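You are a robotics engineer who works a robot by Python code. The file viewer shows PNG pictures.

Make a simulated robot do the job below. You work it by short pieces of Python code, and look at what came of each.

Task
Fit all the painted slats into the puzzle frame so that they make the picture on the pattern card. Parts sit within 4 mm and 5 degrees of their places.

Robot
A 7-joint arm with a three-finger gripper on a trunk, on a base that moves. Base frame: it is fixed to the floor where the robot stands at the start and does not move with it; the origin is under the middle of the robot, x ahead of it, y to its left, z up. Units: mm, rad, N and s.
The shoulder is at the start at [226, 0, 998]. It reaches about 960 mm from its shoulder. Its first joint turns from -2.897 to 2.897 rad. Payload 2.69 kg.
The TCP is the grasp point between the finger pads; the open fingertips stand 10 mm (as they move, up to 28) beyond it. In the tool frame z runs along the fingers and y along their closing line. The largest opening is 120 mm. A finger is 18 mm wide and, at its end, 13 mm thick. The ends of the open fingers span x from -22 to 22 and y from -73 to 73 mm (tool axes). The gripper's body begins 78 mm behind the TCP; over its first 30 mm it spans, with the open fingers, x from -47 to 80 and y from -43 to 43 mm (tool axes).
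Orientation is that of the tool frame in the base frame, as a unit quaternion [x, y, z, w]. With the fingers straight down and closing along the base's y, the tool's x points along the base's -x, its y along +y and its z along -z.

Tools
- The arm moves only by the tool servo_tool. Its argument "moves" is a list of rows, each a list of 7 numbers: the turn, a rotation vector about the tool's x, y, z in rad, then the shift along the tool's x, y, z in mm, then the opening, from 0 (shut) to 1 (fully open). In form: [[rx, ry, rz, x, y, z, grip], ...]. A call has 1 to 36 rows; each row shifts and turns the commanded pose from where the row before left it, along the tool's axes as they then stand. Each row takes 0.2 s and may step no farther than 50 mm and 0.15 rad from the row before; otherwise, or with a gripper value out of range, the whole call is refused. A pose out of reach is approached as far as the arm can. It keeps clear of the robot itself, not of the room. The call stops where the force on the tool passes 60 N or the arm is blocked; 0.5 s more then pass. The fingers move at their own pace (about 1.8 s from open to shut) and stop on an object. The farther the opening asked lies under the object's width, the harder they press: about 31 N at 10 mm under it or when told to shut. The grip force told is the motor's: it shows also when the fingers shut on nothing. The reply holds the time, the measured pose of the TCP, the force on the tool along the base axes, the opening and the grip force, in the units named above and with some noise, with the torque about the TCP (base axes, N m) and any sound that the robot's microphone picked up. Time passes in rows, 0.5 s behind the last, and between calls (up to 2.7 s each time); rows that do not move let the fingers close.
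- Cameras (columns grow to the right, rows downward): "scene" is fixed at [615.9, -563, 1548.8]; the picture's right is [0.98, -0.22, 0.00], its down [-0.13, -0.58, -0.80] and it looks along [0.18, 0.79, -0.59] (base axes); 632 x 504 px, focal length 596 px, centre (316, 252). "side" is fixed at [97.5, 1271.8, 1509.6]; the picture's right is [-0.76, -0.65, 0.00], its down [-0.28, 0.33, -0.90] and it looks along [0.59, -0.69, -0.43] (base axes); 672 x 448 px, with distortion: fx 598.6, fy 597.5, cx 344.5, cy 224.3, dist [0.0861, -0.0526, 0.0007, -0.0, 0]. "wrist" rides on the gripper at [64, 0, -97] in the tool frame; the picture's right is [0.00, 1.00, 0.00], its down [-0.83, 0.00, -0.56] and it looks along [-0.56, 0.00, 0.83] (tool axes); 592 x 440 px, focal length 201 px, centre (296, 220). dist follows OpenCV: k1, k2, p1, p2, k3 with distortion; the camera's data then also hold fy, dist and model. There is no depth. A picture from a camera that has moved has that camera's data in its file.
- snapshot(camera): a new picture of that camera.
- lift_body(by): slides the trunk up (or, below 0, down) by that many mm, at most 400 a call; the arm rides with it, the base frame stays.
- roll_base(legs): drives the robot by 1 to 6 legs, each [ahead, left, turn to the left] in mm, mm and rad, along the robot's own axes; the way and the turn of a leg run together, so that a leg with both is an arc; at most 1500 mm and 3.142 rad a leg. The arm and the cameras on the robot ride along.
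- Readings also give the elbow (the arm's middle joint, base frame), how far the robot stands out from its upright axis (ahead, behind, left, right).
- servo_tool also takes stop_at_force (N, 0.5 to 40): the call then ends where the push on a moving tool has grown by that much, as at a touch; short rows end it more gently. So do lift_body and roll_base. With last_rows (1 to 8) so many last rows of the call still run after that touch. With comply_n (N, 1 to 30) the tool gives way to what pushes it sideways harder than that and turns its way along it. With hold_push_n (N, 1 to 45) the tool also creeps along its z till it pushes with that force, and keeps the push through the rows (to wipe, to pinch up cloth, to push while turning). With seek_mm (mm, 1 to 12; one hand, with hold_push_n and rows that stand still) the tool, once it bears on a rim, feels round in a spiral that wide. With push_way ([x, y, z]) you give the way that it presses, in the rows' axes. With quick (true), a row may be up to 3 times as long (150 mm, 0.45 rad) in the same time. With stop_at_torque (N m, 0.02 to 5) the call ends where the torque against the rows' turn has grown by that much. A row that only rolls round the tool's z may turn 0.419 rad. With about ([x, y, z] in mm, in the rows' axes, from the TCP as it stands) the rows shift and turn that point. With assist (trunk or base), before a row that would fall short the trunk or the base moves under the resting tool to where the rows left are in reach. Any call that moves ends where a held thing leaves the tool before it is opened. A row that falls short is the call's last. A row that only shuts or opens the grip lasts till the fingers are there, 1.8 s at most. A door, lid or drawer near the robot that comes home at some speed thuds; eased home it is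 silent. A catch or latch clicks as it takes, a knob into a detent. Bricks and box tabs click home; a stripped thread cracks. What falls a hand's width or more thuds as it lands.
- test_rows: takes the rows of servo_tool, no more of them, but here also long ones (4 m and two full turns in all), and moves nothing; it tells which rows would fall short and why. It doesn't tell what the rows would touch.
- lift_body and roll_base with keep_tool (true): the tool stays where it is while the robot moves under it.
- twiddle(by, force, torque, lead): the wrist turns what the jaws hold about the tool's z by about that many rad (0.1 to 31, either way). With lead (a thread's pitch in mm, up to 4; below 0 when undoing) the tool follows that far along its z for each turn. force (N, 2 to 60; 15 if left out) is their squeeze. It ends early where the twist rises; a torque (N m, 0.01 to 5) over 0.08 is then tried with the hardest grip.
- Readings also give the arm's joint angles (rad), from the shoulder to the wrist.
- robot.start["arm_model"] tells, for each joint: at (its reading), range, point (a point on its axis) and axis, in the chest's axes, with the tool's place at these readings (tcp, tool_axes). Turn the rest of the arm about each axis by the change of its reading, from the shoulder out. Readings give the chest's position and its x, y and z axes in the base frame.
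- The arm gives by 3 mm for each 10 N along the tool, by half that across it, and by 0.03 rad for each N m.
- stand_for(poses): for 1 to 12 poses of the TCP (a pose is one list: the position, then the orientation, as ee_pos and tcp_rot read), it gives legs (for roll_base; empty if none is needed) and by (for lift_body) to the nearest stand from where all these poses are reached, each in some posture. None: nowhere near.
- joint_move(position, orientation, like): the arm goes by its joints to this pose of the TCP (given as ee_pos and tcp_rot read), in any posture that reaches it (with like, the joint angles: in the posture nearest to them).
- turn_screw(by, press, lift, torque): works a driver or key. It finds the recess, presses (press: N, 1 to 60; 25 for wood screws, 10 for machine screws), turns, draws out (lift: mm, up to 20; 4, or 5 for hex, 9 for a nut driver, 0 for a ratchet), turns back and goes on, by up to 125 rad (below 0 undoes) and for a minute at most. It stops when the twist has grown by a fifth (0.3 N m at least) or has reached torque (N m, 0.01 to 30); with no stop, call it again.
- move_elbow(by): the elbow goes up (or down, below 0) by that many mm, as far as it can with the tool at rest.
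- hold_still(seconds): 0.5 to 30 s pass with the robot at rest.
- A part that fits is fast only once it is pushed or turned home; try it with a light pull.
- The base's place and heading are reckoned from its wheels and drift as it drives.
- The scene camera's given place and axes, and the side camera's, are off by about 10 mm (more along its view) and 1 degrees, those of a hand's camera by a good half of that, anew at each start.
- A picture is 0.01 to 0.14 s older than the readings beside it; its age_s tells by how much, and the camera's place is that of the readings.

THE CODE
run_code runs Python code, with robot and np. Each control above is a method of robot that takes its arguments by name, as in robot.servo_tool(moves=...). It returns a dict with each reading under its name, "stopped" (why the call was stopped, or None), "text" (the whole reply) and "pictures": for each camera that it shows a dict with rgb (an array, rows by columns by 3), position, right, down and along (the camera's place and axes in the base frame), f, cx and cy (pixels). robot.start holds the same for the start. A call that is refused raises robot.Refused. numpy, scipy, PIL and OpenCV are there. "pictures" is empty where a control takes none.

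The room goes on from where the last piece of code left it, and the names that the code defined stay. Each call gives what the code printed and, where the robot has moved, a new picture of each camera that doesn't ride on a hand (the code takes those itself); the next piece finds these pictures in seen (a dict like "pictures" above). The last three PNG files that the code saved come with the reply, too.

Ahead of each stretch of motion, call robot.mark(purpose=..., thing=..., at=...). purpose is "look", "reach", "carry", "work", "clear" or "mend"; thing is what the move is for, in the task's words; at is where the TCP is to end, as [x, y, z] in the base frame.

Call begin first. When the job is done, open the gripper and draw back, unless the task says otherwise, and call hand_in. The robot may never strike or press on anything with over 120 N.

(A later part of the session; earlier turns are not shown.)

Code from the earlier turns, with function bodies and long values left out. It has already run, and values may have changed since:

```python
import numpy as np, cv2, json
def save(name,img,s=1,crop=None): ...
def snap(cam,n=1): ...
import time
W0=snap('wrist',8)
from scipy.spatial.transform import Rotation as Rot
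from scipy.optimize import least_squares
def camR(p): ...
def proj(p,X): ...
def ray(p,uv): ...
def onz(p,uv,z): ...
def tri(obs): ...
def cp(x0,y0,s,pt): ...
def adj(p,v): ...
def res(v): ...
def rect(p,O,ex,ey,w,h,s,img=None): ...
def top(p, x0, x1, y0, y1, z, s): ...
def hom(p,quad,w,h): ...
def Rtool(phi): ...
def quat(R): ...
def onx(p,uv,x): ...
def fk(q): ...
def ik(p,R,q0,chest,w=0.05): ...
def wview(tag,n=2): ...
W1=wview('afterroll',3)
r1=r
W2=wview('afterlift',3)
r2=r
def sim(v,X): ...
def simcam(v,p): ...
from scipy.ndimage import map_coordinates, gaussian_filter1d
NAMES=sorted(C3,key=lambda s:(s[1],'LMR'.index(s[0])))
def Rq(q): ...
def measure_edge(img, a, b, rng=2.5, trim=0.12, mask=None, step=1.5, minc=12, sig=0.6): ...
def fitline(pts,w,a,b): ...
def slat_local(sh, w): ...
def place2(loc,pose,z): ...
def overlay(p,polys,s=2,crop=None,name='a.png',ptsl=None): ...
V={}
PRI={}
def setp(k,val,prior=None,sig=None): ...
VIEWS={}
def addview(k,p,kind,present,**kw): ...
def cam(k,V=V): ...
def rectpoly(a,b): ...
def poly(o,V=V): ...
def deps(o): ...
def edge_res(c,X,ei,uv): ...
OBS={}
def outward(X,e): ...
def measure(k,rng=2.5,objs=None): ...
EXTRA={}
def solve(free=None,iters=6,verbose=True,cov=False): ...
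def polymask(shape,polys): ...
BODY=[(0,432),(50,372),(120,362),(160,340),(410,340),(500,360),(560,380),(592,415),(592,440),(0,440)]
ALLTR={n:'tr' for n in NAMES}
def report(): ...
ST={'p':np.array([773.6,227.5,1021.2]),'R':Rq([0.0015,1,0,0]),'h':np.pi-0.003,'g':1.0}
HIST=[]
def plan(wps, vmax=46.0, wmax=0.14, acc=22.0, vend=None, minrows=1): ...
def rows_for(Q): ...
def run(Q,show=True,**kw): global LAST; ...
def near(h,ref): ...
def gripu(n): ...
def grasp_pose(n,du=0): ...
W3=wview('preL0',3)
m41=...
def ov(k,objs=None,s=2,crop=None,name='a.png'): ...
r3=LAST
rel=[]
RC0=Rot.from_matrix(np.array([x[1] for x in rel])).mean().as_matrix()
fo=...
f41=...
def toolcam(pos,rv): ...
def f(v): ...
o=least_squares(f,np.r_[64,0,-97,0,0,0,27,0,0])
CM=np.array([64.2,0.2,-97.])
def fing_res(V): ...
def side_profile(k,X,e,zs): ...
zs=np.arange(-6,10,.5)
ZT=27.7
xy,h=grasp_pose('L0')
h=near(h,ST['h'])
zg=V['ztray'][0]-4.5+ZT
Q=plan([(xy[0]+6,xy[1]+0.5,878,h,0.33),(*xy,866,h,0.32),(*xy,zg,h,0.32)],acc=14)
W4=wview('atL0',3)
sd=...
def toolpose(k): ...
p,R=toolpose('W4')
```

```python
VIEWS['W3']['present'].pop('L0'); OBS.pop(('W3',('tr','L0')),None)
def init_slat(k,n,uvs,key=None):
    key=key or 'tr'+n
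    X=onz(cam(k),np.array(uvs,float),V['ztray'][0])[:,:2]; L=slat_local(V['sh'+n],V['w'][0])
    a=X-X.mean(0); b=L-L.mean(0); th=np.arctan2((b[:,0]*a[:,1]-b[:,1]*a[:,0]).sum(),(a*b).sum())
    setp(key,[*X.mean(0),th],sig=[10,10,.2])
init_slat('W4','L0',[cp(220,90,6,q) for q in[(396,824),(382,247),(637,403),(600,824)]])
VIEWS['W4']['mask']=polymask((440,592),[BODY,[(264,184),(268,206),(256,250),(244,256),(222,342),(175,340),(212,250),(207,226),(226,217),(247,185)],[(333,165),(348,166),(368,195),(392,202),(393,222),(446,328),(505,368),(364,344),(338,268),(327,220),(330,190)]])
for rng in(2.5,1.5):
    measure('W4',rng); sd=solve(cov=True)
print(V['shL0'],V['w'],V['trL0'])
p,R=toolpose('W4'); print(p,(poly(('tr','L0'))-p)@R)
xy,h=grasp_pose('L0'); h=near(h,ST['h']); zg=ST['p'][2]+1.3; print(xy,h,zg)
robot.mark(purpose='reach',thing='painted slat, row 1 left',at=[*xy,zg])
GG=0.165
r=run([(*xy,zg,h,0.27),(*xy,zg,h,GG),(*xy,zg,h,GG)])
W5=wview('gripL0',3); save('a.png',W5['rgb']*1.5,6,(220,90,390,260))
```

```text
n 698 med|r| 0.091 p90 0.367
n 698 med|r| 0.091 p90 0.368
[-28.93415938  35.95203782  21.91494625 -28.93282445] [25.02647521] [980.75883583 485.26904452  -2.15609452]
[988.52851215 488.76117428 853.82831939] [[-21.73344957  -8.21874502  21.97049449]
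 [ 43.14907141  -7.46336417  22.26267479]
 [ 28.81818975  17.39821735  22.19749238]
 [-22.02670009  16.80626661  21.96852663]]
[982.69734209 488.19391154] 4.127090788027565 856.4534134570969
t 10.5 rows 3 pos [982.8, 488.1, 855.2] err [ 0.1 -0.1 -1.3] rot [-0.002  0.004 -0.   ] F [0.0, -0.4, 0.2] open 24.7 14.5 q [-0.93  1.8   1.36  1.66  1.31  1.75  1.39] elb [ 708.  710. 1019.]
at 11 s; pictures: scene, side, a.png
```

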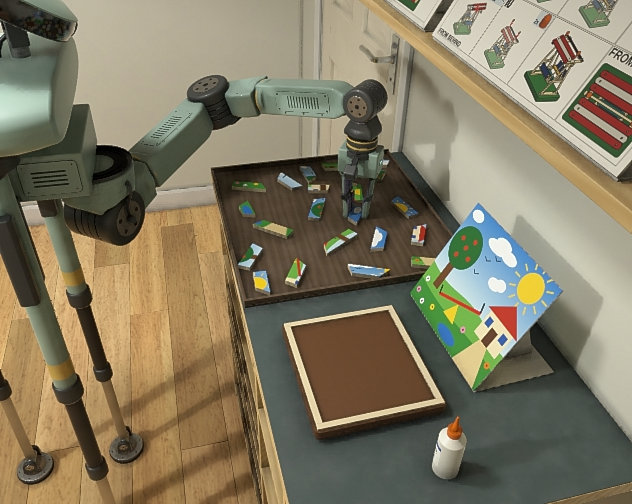

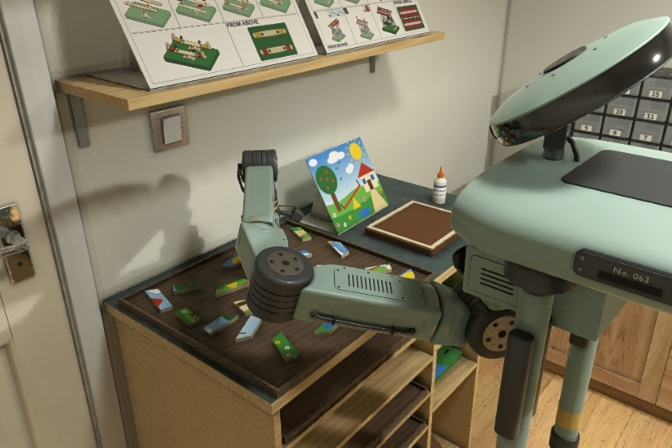

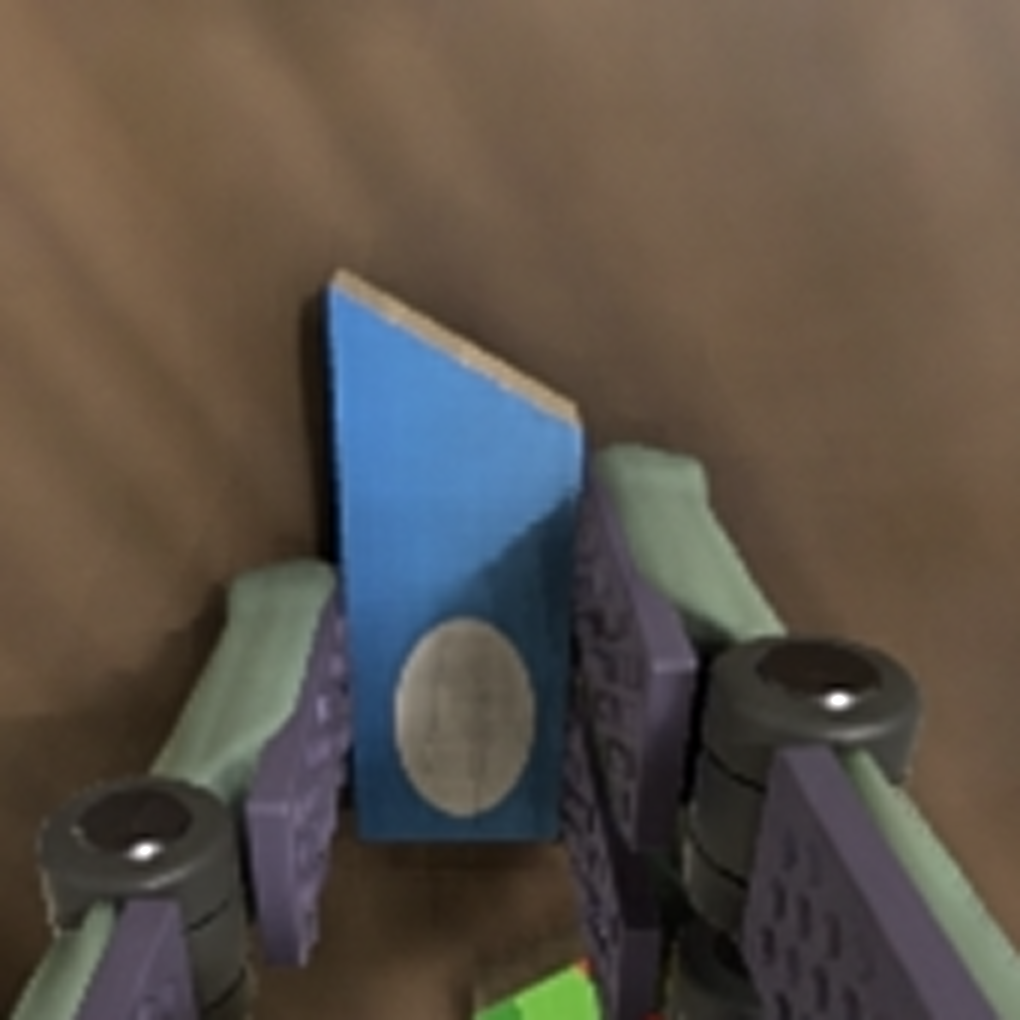

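```python
_poly0,_deps0,_cam0=poly,deps,cam
def poly(o,V=V):
    t,n=o
    if t=='hd':
        L=slat_local(V['sh'+n[:2]],V['w'][0]); v=V['hd'+n]
        return np.c_[L[:,0],-L[:,1],np.zeros(4)]@cv2.Rodrigues(v[3:])[0].T+v[:3]
    return _poly0(o,V)
def deps(o):
    if o[0]=='hd': return ['sh'+o[1][:2],'w','hd'+o[1]]
    return _deps0(o)
def cam(k,V=V):
    if VIEWS[k].get('tool'):
        m=V['mount']; return toolcam(CM+m[:3]@RC0,m[3:])
    return _cam0(k,V)
FL=[(268,184),(272,206),(262,250),(250,256),(228,342),(175,340),(218,250),(213,226),(232,217),(253,185)]
def gmask(op):
    d=(op-41.4)*0.72
    L=np.array([(264,184),(268,206),(256,250),(244,256),(222,342),(175,340),(212,250),(207,226),(226,217),(247,185)],float); L[[0,1,2,3,6,7,8,9],0]-=d
    Rr=np.array([(330,165),(348,166),(368,195),(392,202),(393,222),(446,328),(505,368),(364,344),(338,268),(323,220),(326,190)],float); Rr[[0,1,2,3,4,8,9,10],0]+=d
    return polymask((440,592),[BODY,L,Rr])
def addheld(k,n,p,init=None):
    key=n+k
    v=np.array(init if init is not None else [-gripu(n),0,23.3,0,0,0],float)
    setp('hd'+key,v,prior=[v[0],0,v[2],0,0,0],sig=[5,1.5,3,.02,.02,.02])
    VIEWS[k+'h']=dict(p=p,kind='wrist',tool=True,present={}); setp('cam'+k+'h',np.zeros(6),sig=1e-4)
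    o=('hd',key)
    for rng in(4,2,1.5):
        measure(k+'h',rng,[o]); solve(['hd'+key],verbose=False)
    return o
def held_mask(k,o,op):
    c=cam(k+'h'); X=poly(o); uv=np.r_[proj(c,X),proj(c,X+[0,0,9.5])]
    hull=cv2.convexHull(uv.astype(np.float32))[:,0]
    return gmask(op)|polymask((440,592),[hull])
o=addheld('W5','L0',W5); print(V['hd'+o[1]])
ov('W5h',[o],6,(220,90,390,260))
def fr2base(u,v):
    f=V['fr']; c,s=np.cos(f[2]),np.sin(f[2]); return np.array([f[0]+u*c-v*s,f[1]+u*s+v*c])
def base2fr(xy):
    f=V['fr']; c,s=np.cos(f[2]),np.sin(f[2]); d=np.asarray(xy)[...,:2]-f[:2]; return np.stack([d[...,0]*c+d[...,1]*s,-d[...,0]*s+d[...,1]*c],-1)
u=-100-V['shL0'][0]-V['hd'+o[1]][0]; xy=fr2base(u,75); hf=near(V['fr'][2],ST['h']); p0=ST['p']; print(xy,hf)
Q=plan([(p0[0],p0[1],p0[2]+16,ST['h'],GG),(p0[0]-8,p0[1]-45,897,ST['h']+.07,GG),(xy[0]+3,xy[1]+45,899,hf-.04,GG),(*xy,884,hf,GG)],acc=16)
print(Q.round(1)); print(robot.test_rows(moves=rows_for(Q))['text'])
robot.mark(purpose='carry',thing='painted slat, row 1 left',at=[*xy,871])
r=run(Q)
W6=wview('hovL0',3); save('b.png',W6['rgb'],2)
```

```text
[ 5.98070031e+00 -8.89364686e-02  2.14661620e+01  1.64837880e-03
 -5.77253579e-02 -6.16890708e-03]
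[931.15711638 137.17634871] 4.742937664975439
[[9.827e+02 4.882e+02 8.642e+02 4.100e+00 2.000e-01]
 [9.814e+02 4.813e+02 8.830e+02 4.100e+00 2.000e-01]
 [9.758e+02 4.498e+02 8.963e+02 4.200e+00 2.000e-01]
 [9.686e+02 4.080e+02 8.976e+02 4.300e+00 2.000e-01]
 [9.611e+02 3.662e+02 8.982e+02 4.400e+00 2.000e-01]
 [9.537e+02 3.244e+02 8.986e+02 4.400e+00 2.000e-01]
 [9.468e+02 2.825e+02 8.988e+02 4.500e+00 2.000e-01]
 [9.407e+02 2.405e+02 8.989e+02 4.600e+00 2.000e-01]
 [9.357e+02 1.983e+02 8.990e+02 4.700e+00 2.000e-01]
 [9.328e+02 1.639e+02 8.953e+02 4.700e+00 2.000e-01]
 [9.315e+02 1.443e+02 8.870e+02 4.700e+00 2.000e-01]
 [9.312e+02 1.372e+02 8.840e+02 4.700e+00 2.000e-01]]
every row is in reach
t 13.4 rows 12 pos [931.8, 139.2, 884.3] err [0.6 2.  0.3] rot [-0.001  0.004 -0.002] F [0.2, -0.7, -0.8] open 24.7 14.9 q [-0.18  1.98  1.53  1.44  1.16  1.66  0.25] elb [ 801.  474. 1072.]
at 13 s; pictures: scene, side, a.png, b.png
```

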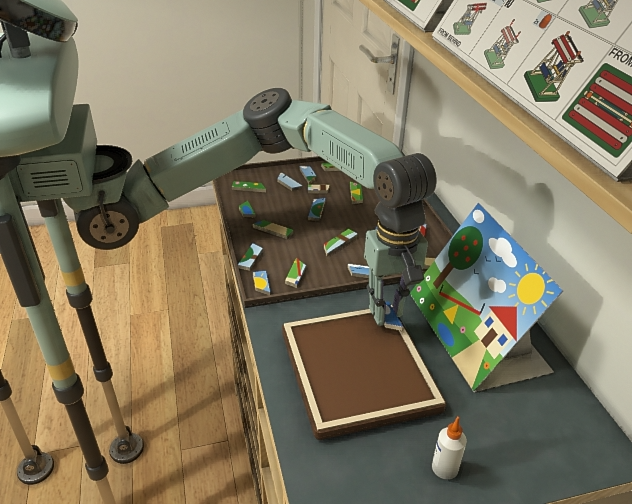

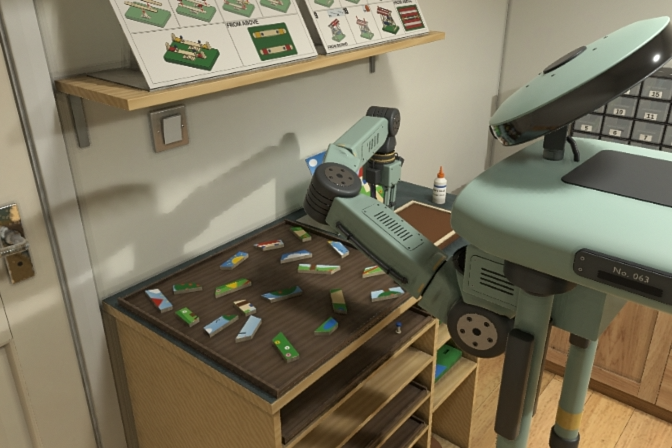

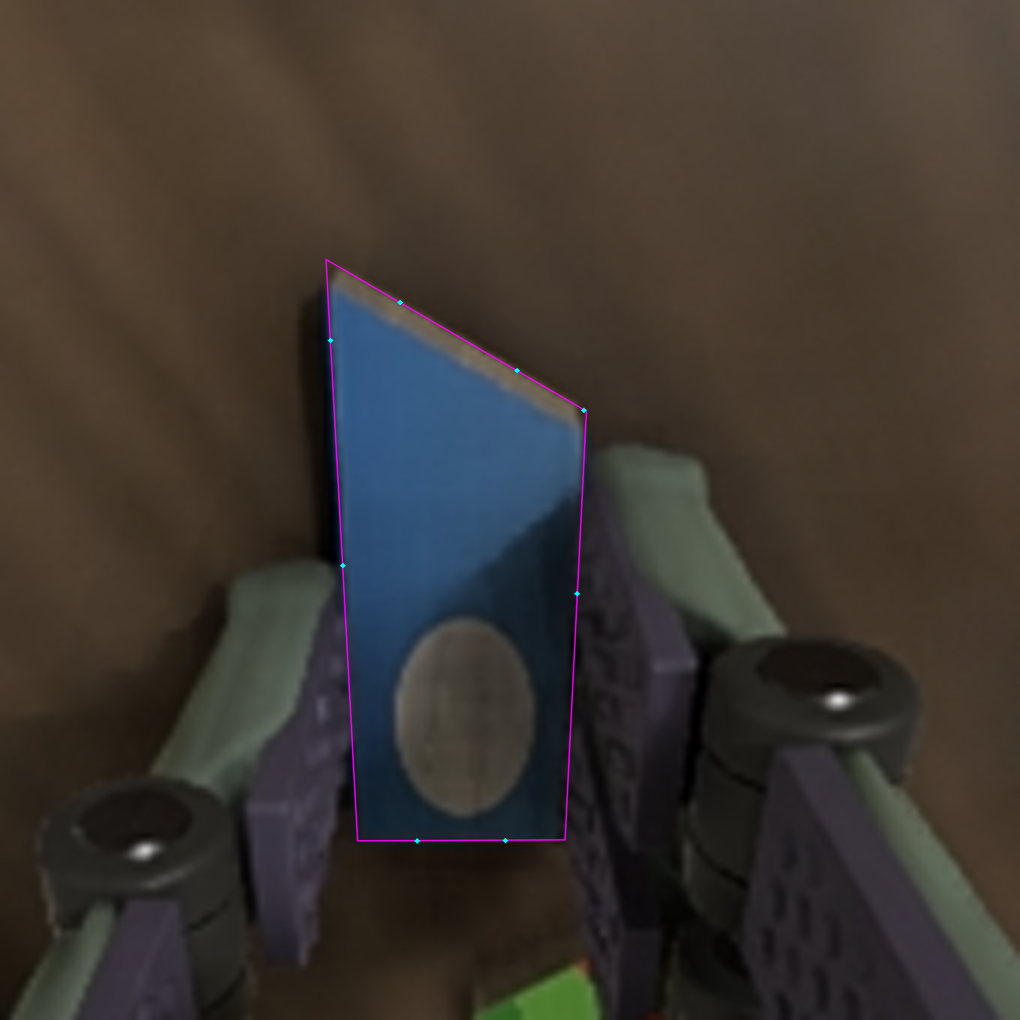

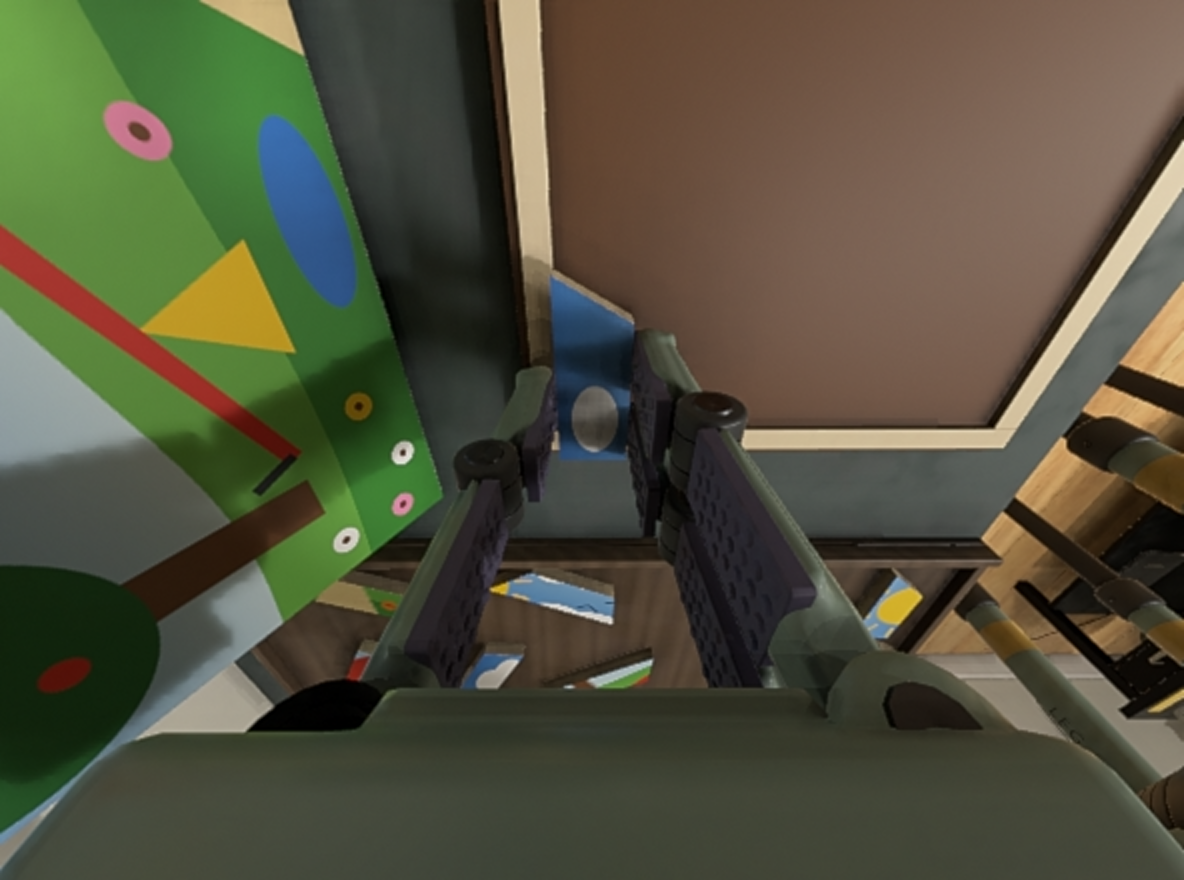

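```python
import matplotlib; matplotlib.use('Agg'); import matplotlib.pyplot as plt
def pixprof(img,a,b,w=6):
    d=(b-a)/np.linalg.norm(b-a); n=np.array([d[1],-d[0]]); H,W=img.shape[:2]
    u,v=np.meshgrid(np.arange(W)+.5,np.arange(H)+.5); s=(u-a[0])*d[0]+(v-a[1])*d[1]; t=(u-a[0])*n[0]+(v-a[1])*n[1]
    m=(s>0)&(s<np.linalg.norm(b-a))&(abs(t)<w); return t[m],img[m]
fig,ax=plt.subplots(2,3,figsize=(15,9))
for A,(img,a,b) in zip(ax.ravel(),[(W6['rgb'],(271,10),(275.5,120)),(W6['rgb'],(250.5,10),(260,120)),(W6['rgb'],(380,214.5),(490,214)),(W6['rgb'],(515,210),(585,92)),(W6['rgb'],(279,140),(313,160)),(W6['rgb'],(284,230),(311,230))]):
    a=np.array(a,float);b=np.array(b,float)
    m=measure_edge(img.astype(np.float32),a,b,3); P,_,_=fitline(*m,a,b); d=P[1]-P[0]
    t,c=pixprof(img,P[0]-.3*d,P[1]+.3*d,8)
    for i,col in enumerate('rgb'): A.plot(t,c[:,i],col+'.',ms=2)
    A.grid()
plt.tight_layout(); plt.savefig('a.png',dpi=80)
save('b.png',W6['rgb']*1.4,6,(230,90,400,260))
save('c.png',W6['rgb']*1.4,8,(460,130,592,240))
```

```text
Traceback (most recent call last):
  File "code22", line 2, in <module>
    import matplotlib; matplotlib.use('Agg'); import matplotlib.pyplot as plt
    ^^^^^^^^^^^^^^^^^
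ModuleNotFoundError: No module named 'matplotlib'
at 13 s; pictures: none, as the robot has not moved
```

```python
def pixprof(img,a,b,w=6):
    d=(b-a)/np.linalg.norm(b-a); n=np.array([d[1],-d[0]]); H,W=img.shape[:2]
    u,v=np.meshgrid(np.arange(W)+.5,np.arange(H)+.5); s=(u-a[0])*d[0]+(v-a[1])*d[1]; t=(u-a[0])*n[0]+(v-a[1])*n[1]
    m=(s>0)&(s<np.linalg.norm(b-a))&(abs(t)<w); return t[m],img[m]
can=np.full((800,1440,3),255,np.uint8)
for j,(img,a,b) in enumerate([(W6['rgb'],(271,10),(275.5,120)),(W6['rgb'],(250.5,10),(260,120)),(W6['rgb'],(380,214.5),(490,214)),(W6['rgb'],(515,210),(585,92)),(W6['rgb'],(279,140),(313,160)),(W6['rgb'],(284,230),(311,230))]):
    a=np.array(a,float);b=np.array(b,float)
    m=measure_edge(img.astype(np.float32),a,b,3); P,_,_=fitline(*m,a,b); d=P[1]-P[0]
    t,c=pixprof(img,P[0]-.3*d,P[1]+.3*d,8); ox,oy=(j%3)*480+240,(j//3)*400+390
    for k in range(-8,9): cv2.line(can,(ox+k*28,oy),(ox+k*28,oy-380),(0,0,0) if k==0 else (220,220,220),1)
    for i,col in enumerate([(255,0,0),(0,160,0),(0,0,255)]):
        for x,y in zip(t,c[:,i]): cv2.circle(can,(int(ox+x*28),int(oy-y*1.7)),1,col,-1)
save('a.png',can)
save('b.png',W6['rgb']*1.4,6,(230,90,400,260))
save('c.png',W6['rgb']*1.4,8,(460,130,592,240))
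```

```text
at 13 s; pictures: a.png, b.png, c.png
```

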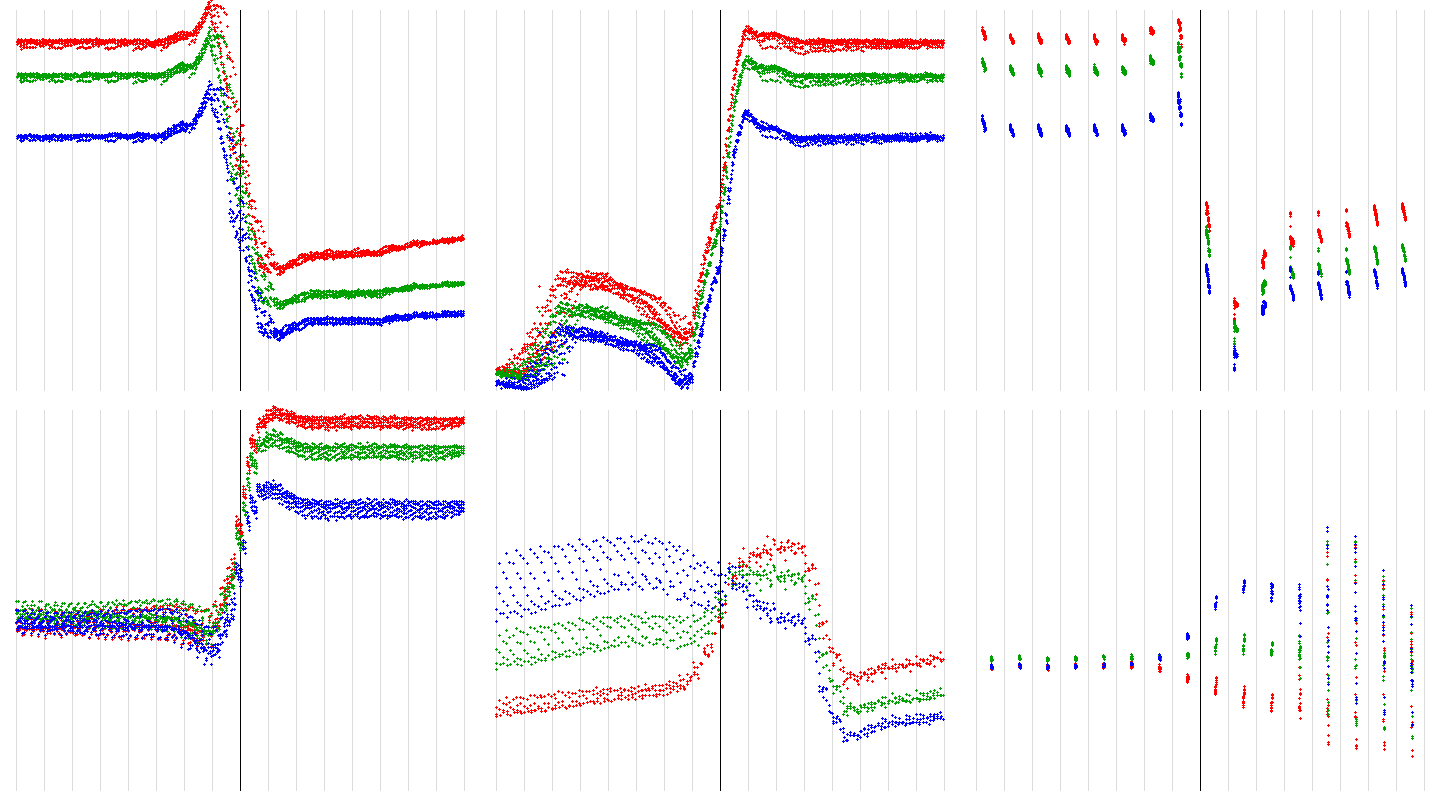

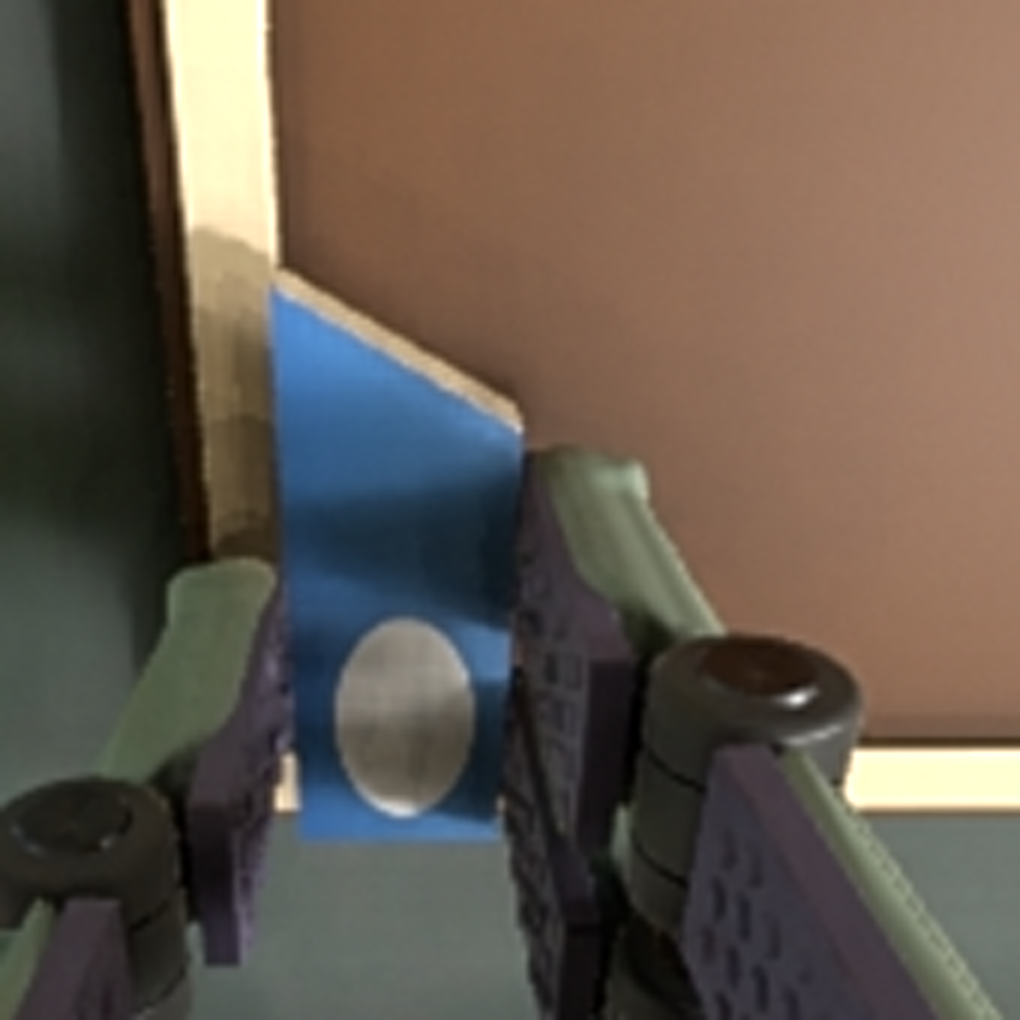

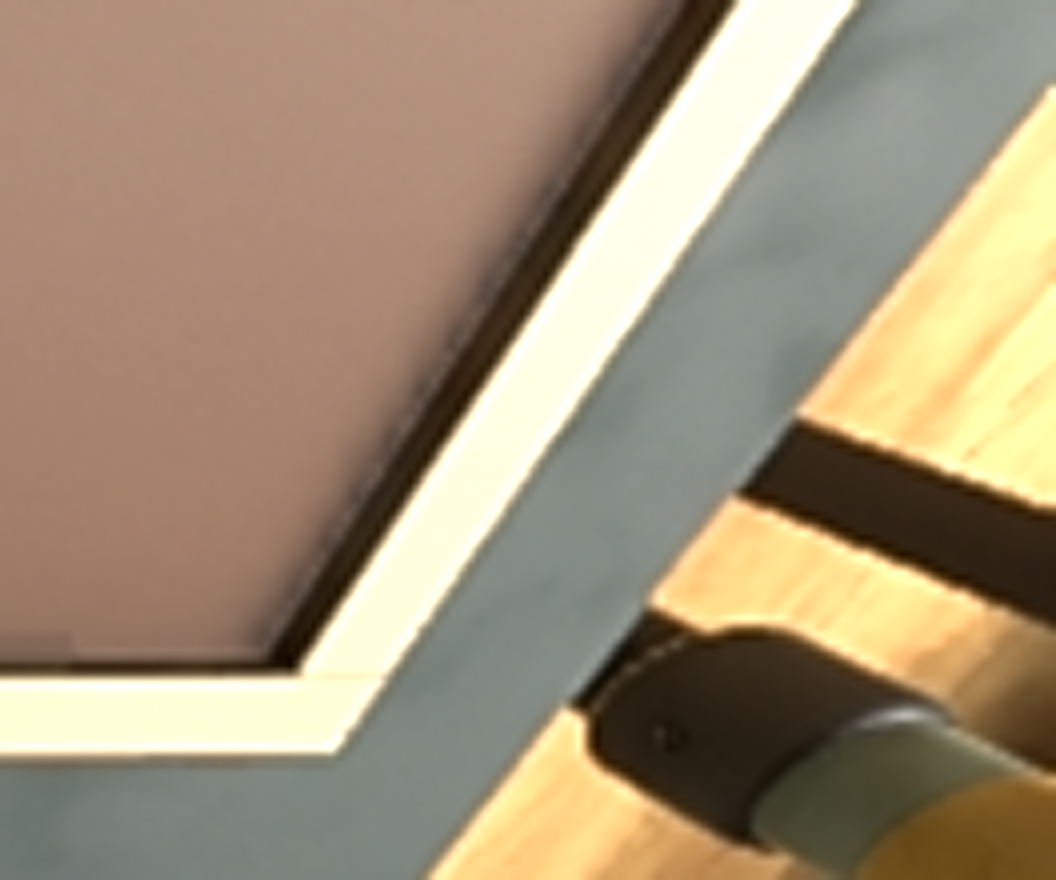

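```python
def measure_edge(img,a,b,rng=2.5,trim=0.12,mask=None,step=1.5,minc=9,sig=0.5,sw=0,use=None):
    d=b-a; L=np.linalg.norm(d)
    if not np.isfinite(L) or L<4 or L>3000: return None
    d=d/L; n=np.array([d[1],-d[0]])
    m=max(trim*L if L<40 else min(trim*L,5),1.5)
    s=np.arange(m,L-m+1e-6,step)
    if len(s)<2: return None
    P=a+s[:,None]*d
    H,W=img.shape[:2]
    ok=(P[:,0]>4)&(P[:,0]<W-4)&(P[:,1]>4)&(P[:,1]<H-4)
    P=P[ok]
    if mask is not None and len(P): P=P[~mask[P[:,1].astype(int),P[:,0].astype(int)]]
    if len(P)<3: return None
    ex=np.ceil(abs(sw)) if 1.6<abs(sw)<12 else 0
    t=np.arange(-rng-1.5-ex,rng+1.51+ex,0.25)
    Q=P[:,None,None,:]+t[None,:,None,None]*n+np.array([-.6,0,.6])[None,None,:,None]*d-0.5
    v=np.stack([cv2.remap(img,Q[:,:,k,0].astype(np.float32),Q[:,:,k,1].astype(np.float32),cv2.INTER_CUBIC) for k in range(3)]).mean(0)
    g=gaussian_filter1d(v,sig/0.25,axis=1,order=1)/0.25
    g=np.sqrt((g**2).mean(-1))
    sc=g.copy()
    if ex: sc=np.sqrt(g*(np.roll(g,-int(round(sw/0.25)),1)+0.15*g))
    gw=sc*np.exp(-0.5*(t/(rng*1.2))**2)*(np.abs(t)<=rng)
    ismax=np.zeros_like(g,bool); ismax[:,1:-1]=(g[:,1:-1]>=g[:,:-2])&(g[:,1:-1]>=g[:,2:])
    gw=gw*ismax
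    i=gw.argmax(1); k=np.arange(len(P)); good=(gw[k,i]>0)&(g[k,i]>minc*0.4)
    i=np.clip(i,1,len(t)-2)
    den=g[k,i-1]-2*g[k,i]+g[k,i+1]; off=t[i]+0.25*0.5*(g[k,i-1]-g[k,i+1])/np.where(np.abs(den)>1e-9,den,-1e-9)
    if good.sum()<3: return None
    return (P+off[:,None]*n)[good], g[k,i][good]*1.6
def measure(k,rng=2.5,objs=None):
    vw=VIEWS[k]; c=cam(k); img=vw['p']['rgb'].astype(np.float32); mask=vw.get('mask')
    if objs is None: objs=vw.get('objs') or [('fo',''),('fi','')]+[(t,n) for n,t in vw['present'].items()]
    for o in objs:
        X=poly(o); OBS.pop((k,o),None)
        dep=(X-c['position'])@c['along']
        if dep.max()<30 or (dep.min()<30 and o[0] not in('fo','fi')): continue
        E=[];U=[];Wt=[]
        for e in range(4):
            if e in vw.get('skip',{}).get(o,()): continue
            A,B=X[e],X[(e+1)%4]; da,db=dep[e],dep[(e+1)%4]
            if max(da,db)<40: continue
            if da<40: A=A+(B-A)*(40-da)/(db-da)
            elif db<40: B=B+(A-B)*(40-db)/(da-db)
            a,b=proj(c,A),proj(c,B); r_=rng; wt=1; sw=0
            if o[0] in('tr','pl','hd'):
                mid=(A+B)/2; dn=np.array([0,0,9. if o[0]=='hd' else -9.])
                if outward(X,e)@(c['position']-mid)>0:
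                    d=(b-a)/np.linalg.norm(b-a); sw=(proj(c,mid+dn)-proj(c,mid))@[d[1],-d[0]]
                    if 0.3<abs(sw)<2.2: wt=0.3
                    if abs(sw)<1.6: r_=min(rng,2)
            m=measure_edge(img,a,b,r_,mask=mask,sw=sw)
            if m is None: continue
            P,N,frac=fitline(*m,a,b)
            if N<1.2 or frac<0.3: continue
            s=np.sqrt(0.1**2+0.35**2/N)/wt
            E+=[e,e];U+=list(P);Wt+=[1/s]*2
        if E: OBS[(k,o)]=(np.array(E),np.array(U),np.array(Wt))
def addheld(k,n,p,init=None):
    key=n+k
    v=np.array(init if init is not None else [-gripu(n),0,23.3,0,0,0],float)
    setp('hd'+key,v,prior=[v[0],0,v[2],0,0,0],sig=[5,1.,2,.01,.01,.02])
    o=('hd',key)
    VIEWS[k+'h']=dict(p=p,kind='wrist',tool=True,present={},objs=[o]); setp('cam'+k+'h',np.zeros(6),sig=1e-4)
    for rng in(4,2,1.5):
        measure(k+'h',rng); solve(['hd'+key],verbose=False)
    return o
o5=addheld('W5','L0',W5); o=addheld('W6','L0',W6)
left={n:'tr' for n in NAMES if n!='L0'}
addview('W5',W5,'wrist',left,mask=held_mask('W5',o5,24.7))
addview('W6',W6,'wrist',left,mask=held_mask('W6',o,24.7))
for k in('W5','W6'):
    measure(k,4); solve(['cam'+k])
t=time.time()
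for rng in(2,1.5):
    for k in VIEWS: measure(k,rng)
    sd=solve(cov=True)
print(time.time()-t)
report()
for k in VIEWS:
    if k[-1]!='h': print(k,V['cam'+k].round(4))
for q in(o5,o): print(V['hd'+q[1]].round(3),sd['hd'+q[1]].round(3))
ov('W6h',[o],6,(220,90,390,260),'b.png'); ov('W6')
zs=np.arange(-2,8,.25)
X=poly(('fi','')); X2=X.copy(); X2[2]=X[3]+(X[2]-X[3])*.5
pr=side_profile('W6',X2,2,zs).mean(1); print(np.c_[zs,pr.round()].T)
zs=np.arange(-2,13,.25)
for k,n,e in[('W4','R3',2),('W4','M0',2),('W4','R0',2),('W5','R3',2),('W5','M0',2),('W4','L1',2)]:
    pr=side_profile(k,poly(('tr',n)),e,zs).mean(1); g=np.gradient(pr); i=np.argmax(np.where(zs>5,abs(g),0)); print(k,n,zs[i],round(g[i],1))
```

```text
n 62 med|r| 0.054 p90 0.32
n 40 med|r| 0.112 p90 0.732
n 836 med|r| 0.087 p90 0.363
n 840 med|r| 0.091 p90 0.324
6.738886594772339
w [24.9247] [0.0303]
ztray [832.9864] [0.4136]
zrim [843.8367] [0.4111]
fr [858.0615  59.0162  -1.5413] [0.3613 0.3245 0.001 ]
fdim [220.8973 196.1687 201.0528 176.1745] [0.237  0.2075 0.2221 0.1974]
mount [-0.8427  0.1318 -0.277  -0.     -0.0023  0.0045] [0.1262 0.1373 0.3967 0.0005 0.0006 0.0008]
0 [(64.8, 50.8), (56.9, 80.7), (79.0, 69.2)] 200.7
1 [(72.1, 83.9), (83.4, 53.8), (45.7, 63.5)] 201.2
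2 [(40.7, 58.9), (76.9, 50.3), (83.0, 91.3)] 200.6
3 [(74.1, 66.4), (55.4, 81.2), (71.3, 53.3)] 200.8
4 [(94.7, 77.2), (61.1, 72.2), (45.0, 51.3)] 200.7
5 [(49.0, 58.0), (87.6, 66.7), (72.8, 84.5)] 209.3
6 [(65.5, 81.0), (58.7, 31.4), (74.5, 86.4)] 198.8
S0 [-4.0359e+00  8.5333e+00 -2.6752e+00  1.0000e-04 -1.6000e-03 -5.8000e-03]
D0 [ 1.32657e+01 -1.58190e+01 -7.37010e+00  2.00000e-03 -4.90000e-03
 -5.10000e-03]
W1 [-8.280e-02  2.147e-01 -5.133e-01 -1.200e-03  4.000e-04  6.000e-04]
W2 [ 1.770e-01  6.484e-01  4.728e-01  1.400e-03 -1.100e-03 -4.000e-04]
W3 [ 0.0058  0.2919 -0.0293 -0.0005 -0.0005 -0.0006]
W4 [ 4.572e-01  4.106e-01  9.546e-01  7.000e-04  5.000e-04 -2.000e-04]
W5 [-3.983e-01 -1.580e-02 -7.387e-01 -4.000e-04  3.000e-04  7.000e-04]
W6 [-8.7000e-03 -1.0487e+00 -1.5720e-01 -4.0000e-04  1.0000e-04  4.0000e-04]
[ 4.0130e+00 -1.9100e-01  2.2569e+01  1.0000e-03 -4.0000e-03  1.0000e-03] [0.262 0.115 0.489 0.009 0.007 0.003]
[ 3.8470e+00 -5.4000e-02  2.2929e+01 -1.0000e-03 -7.0000e-03 -3.0000e-03] [0.264 0.108 0.5   0.009 0.007 0.003]
[[ -2.    -1.75  -1.5   -1.25  -1.    -0.75  -0.5   -0.25   0.     0.25
    0.5    0.75   1.     1.25   1.5    1.75   2.     2.25   2.5    2.75
    3.     3.25   3.5    3.75   4.     4.25   4.5    4.75   5.     5.25
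    5.5    5.75   6.     6.25   6.5    6.75   7.     7.25   7.5    7.75]
 [197.   200.   204.   208.   206.   190.   157.   115.    73.    42.
   28.    24.    26.    29.    31.    31.    29.    27.    26.    26.
   31.    39.    48.    55.    57.    58.    58.    60.    63.    67.
   71.    75.    77.    80.    82.    85.    87.    89.    91.    93.  ]]
W4 R3 8.75 -20.0
W4 M0 8.75 -8.2
W4 R0 8.75 -3.4
W5 R3 9.0 -19.9
W5 M0 8.75 -9.7
W4 L1 8.5 -2.9
at 13 s; pictures: b.png, a.png
```

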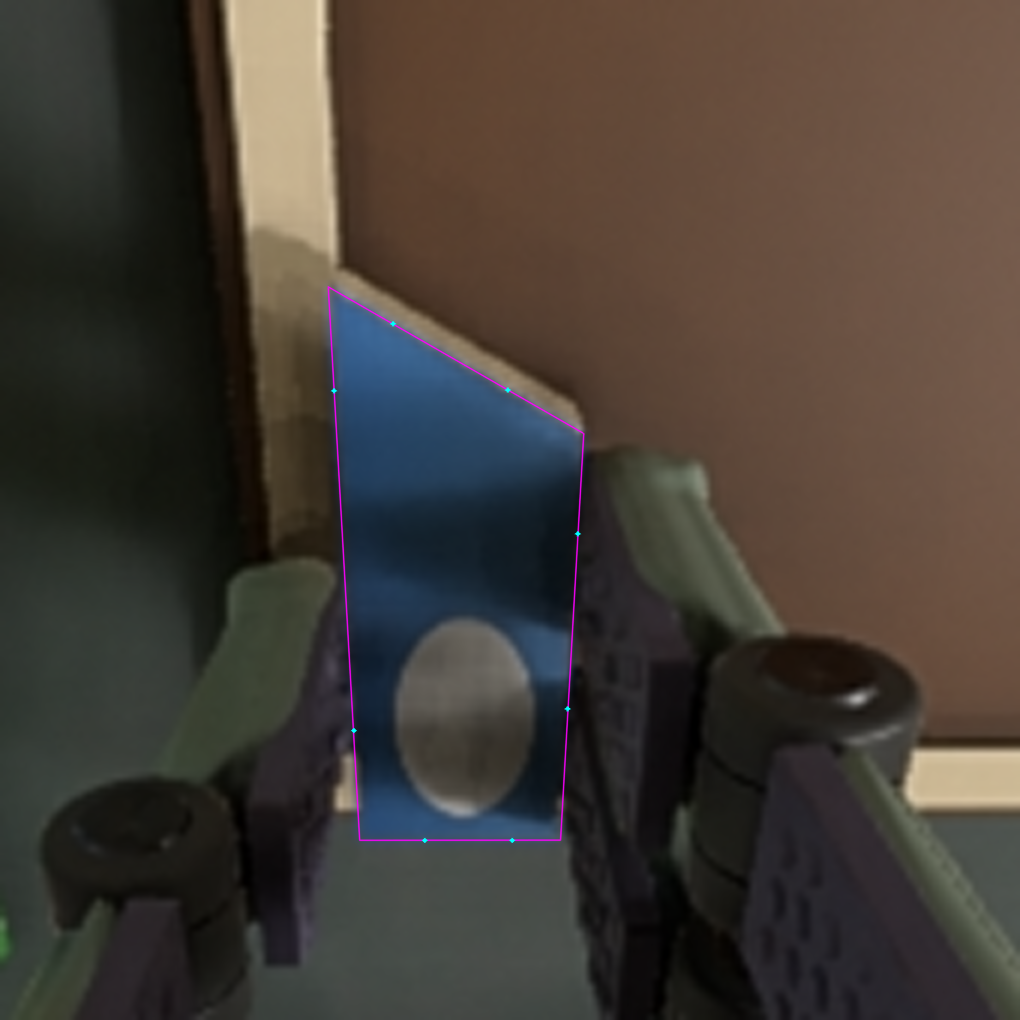

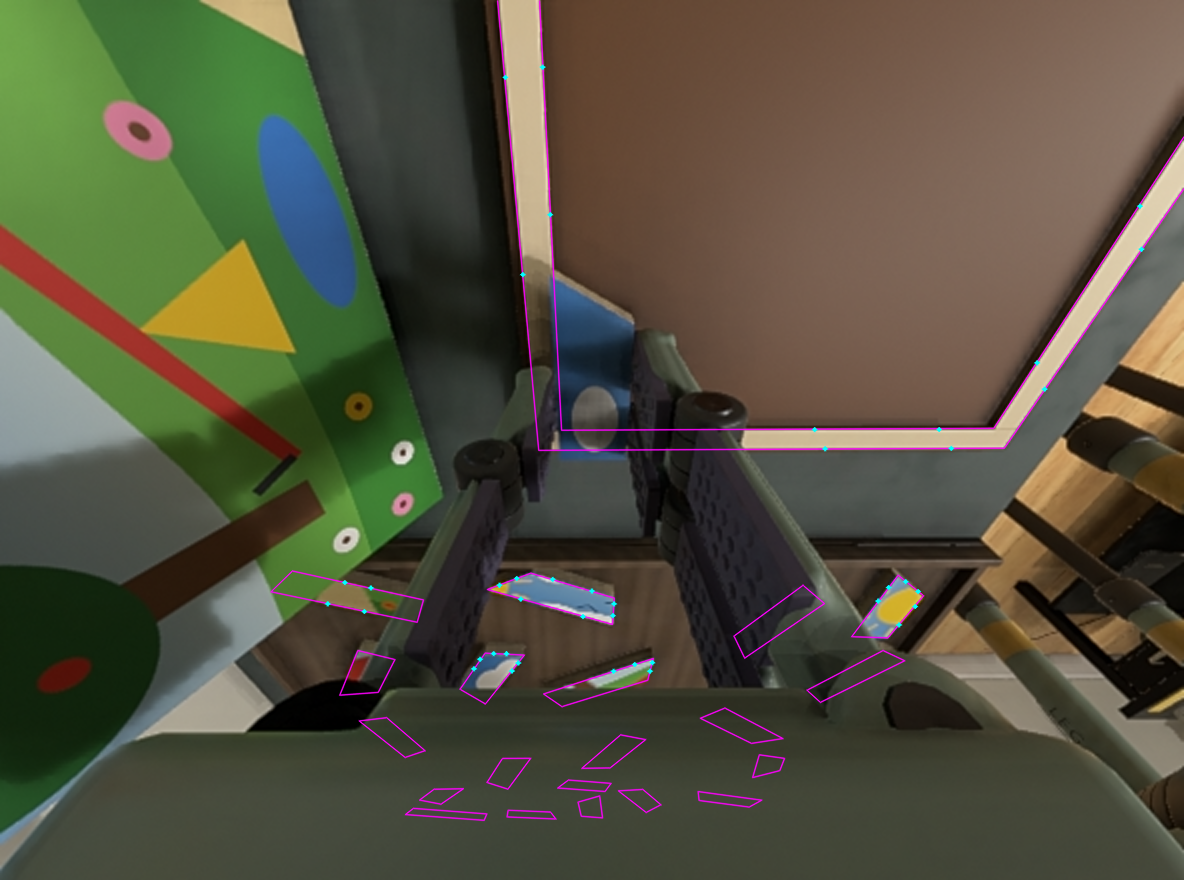

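```python
for k in VIEWS:
    if VIEWS[k]['kind']=='wrist' and not VIEWS[k].get('tool'): PRI['cam'+k]=(np.zeros(6),np.array([.7,.7,.7,.0012,.0012,.0012]))
_addview=addview
def addview(k,p,kind,present,**kw):
    _addview(k,p,kind,present,**kw)
    if kind=='wrist': PRI['cam'+k]=(np.zeros(6),np.array([.7,.7,.7,.0012,.0012,.0012]))
    VIEWS[k]['cmd']=np.r_[ST['p'],ST['h']]
for k,i in[('W3',0),('W4',1),('W5',2),('W6',3)]: VIEWS[k]['cmd']=HIST[i][0][:4]
for k in('W6',): VIEWS[k]['present'].pop('R5',None); OBS.pop((k,('tr','R5')),None)
EXTRA['rimw']=(lambda V:((V['fdim'][0]-V['fdim'][2])-(V['fdim'][1]-V['fdim'][3]))/0.05,['fdim'])
sd=solve(cov=True); report()
def cmderr(k):
    p,R=toolpose(k); c=VIEWS[k]['cmd']; return np.r_[p-c[:3],1000*Rot.from_matrix(R@Rtool(c[3]).T).as_rotvec()]
for k in('W3','W4','W5','W6'): print(k,cmderr(k).round(1))
def held_world(k,o):
    p,R=toolpose(k); return poly(o)@R.T+p
def held_fr(k,o):
    X=held_world(k,o); return np.c_[base2fr(X),X[:,2]-(V['zrim'][0]-3.5)-9]
def correction(k,o,uc,vc,zb,dth=0):
    # commanded pose that brings the held slat's origin to (uc,vc), its underside zb over the floor
    X=held_world(k,o); c=X.mean(0); e=X[1]-X[0]+X[2]-X[3]; th=np.arctan2(e[1],e[0]); da=near(V['fr'][2]+dth,th)-th
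    p,_=toolpose(k); Rz=Rot.from_rotvec([0,0,da]).as_matrix(); tgt=np.r_[fr2base(uc,vc),V['zrim'][0]-3.5+9+zb]
    pn=tgt-Rz@(c-p); cmd=VIEWS[k]['cmd']
    return np.r_[cmd[:3]+pn-p,cmd[3]+da]
print(held_fr('W6',o).round(2))
a,b=V['fdim'][2:]/2; w=V['w'][0]
q=correction('W6',o,-a-V['shL0'][0]+1.6,b-w/2-1.6,1.2); print(q,ST['p'],ST['h'])
Q=plan([(*q[:2],q[2]+6,q[3],GG),(*q,GG)],acc=8); print(Q.round(2))
r=run(Q,stop_at_force=5)
W7=wview('lowL0',3); o7=addheld('W7','L0',W7,V['hd'+o[1]])
addview('W7',W7,'wrist',left,mask=held_mask('W7',o7,24.7)); VIEWS['W7']['present'].pop('R5')
measure('W7',4); solve(['camW7']); measure('W7',1.5); sd=solve(cov=True)
print(cmderr('W7').round(1)); print(held_fr('W7',o7).round(2),V['fdim']/2)
ov('W7'); save('b.png',W7['rgb']*1.4,6,(230,90,400,260))
```

```text
n 836 med|r| 0.091 p90 0.324
w [24.9567] [0.0401]
ztray [832.5496] [0.5359]
zrim [843.3785] [0.5323]
fr [858.1772  58.8702  -1.5414] [0.5238 0.4947 0.0014]
fdim [221.2518 196.4772 201.3231 176.5411] [0.3305 0.2958 0.3051 0.2738]
mount [-8.502e-01  1.572e-01 -9.210e-02  1.000e-04 -2.500e-03  4.500e-03] [0.1555 0.1481 0.4421 0.0006 0.0009 0.0011]
0 [(64.9, 50.9), (56.9, 80.7), (79.1, 69.3)] 200.9
1 [(72.2, 84.0), (83.5, 53.8), (45.8, 63.6)] 201.5
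2 [(40.7, 59.0), (77.0, 50.4), (83.0, 91.4)] 200.8
3 [(74.2, 66.4), (55.5, 81.3), (71.4, 53.3)] 201.1
4 [(94.8, 77.2), (61.2, 72.3), (45.0, 51.4)] 200.9
5 [(49.0, 58.1), (87.7, 66.8), (72.8, 84.5)] 209.5
6 [(65.6, 81.1), (58.8, 31.4), (74.6, 86.5)] 199.0
W3 [ 1.3  1.2  0.3 -2.2  2.3 -2.5]
W4 [-0.4  1.  -0.9 -3.7  2.6 -2.8]
W5 [ 0.2  0.9 -1.1 -2.9  3.2 -3.4]
W6 [ 0.2  1.3  0.2 -2.1  5.7 -3.6]
[[-102.65   87.94   12.19]
 [ -37.79   87.97   11.9 ]
 [ -51.78   63.01   12.13]
 [-102.63   62.98   12.36]]
[929.98285999 133.55804622 873.05517079   4.74237953] [931.15711638 137.17634871 884.        ] 4.74293766497544
[[9.3045e+02 1.3500e+02 8.8204e+02 4.7400e+00 1.6000e-01]
 [9.2998e+02 1.3356e+02 8.7607e+02 4.7400e+00 1.6000e-01]
 [9.2998e+02 1.3356e+02 8.7306e+02 4.7400e+00 1.6000e-01]]
t 14.4 rows 3 pos [931.3, 135.5, 874.6] err [1.3 1.9 1.5] rot [-0.001  0.001 -0.005] F [0.3, 0.8, 3.0] open 24.7 14.2 q [-0.17  1.97  1.54  1.45  1.18  1.65  0.24] elb [ 807.  473. 1068.]  
n 28 med|r| 0.166 p90 0.311
n 872 med|r| 0.092 p90 0.319
[ 0.   1.3  1.  -2.3  3.9 -2.6]
[[-98.67  87.01   1.81]
 [-33.86  86.77   1.85]
 [-47.94  61.88   1.92]
 [-98.76  62.06   1.89]] [110.48174222  98.12566208 100.66230466  88.31555312]
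at 14 s; pictures: scene, side, a.png, b.png
```

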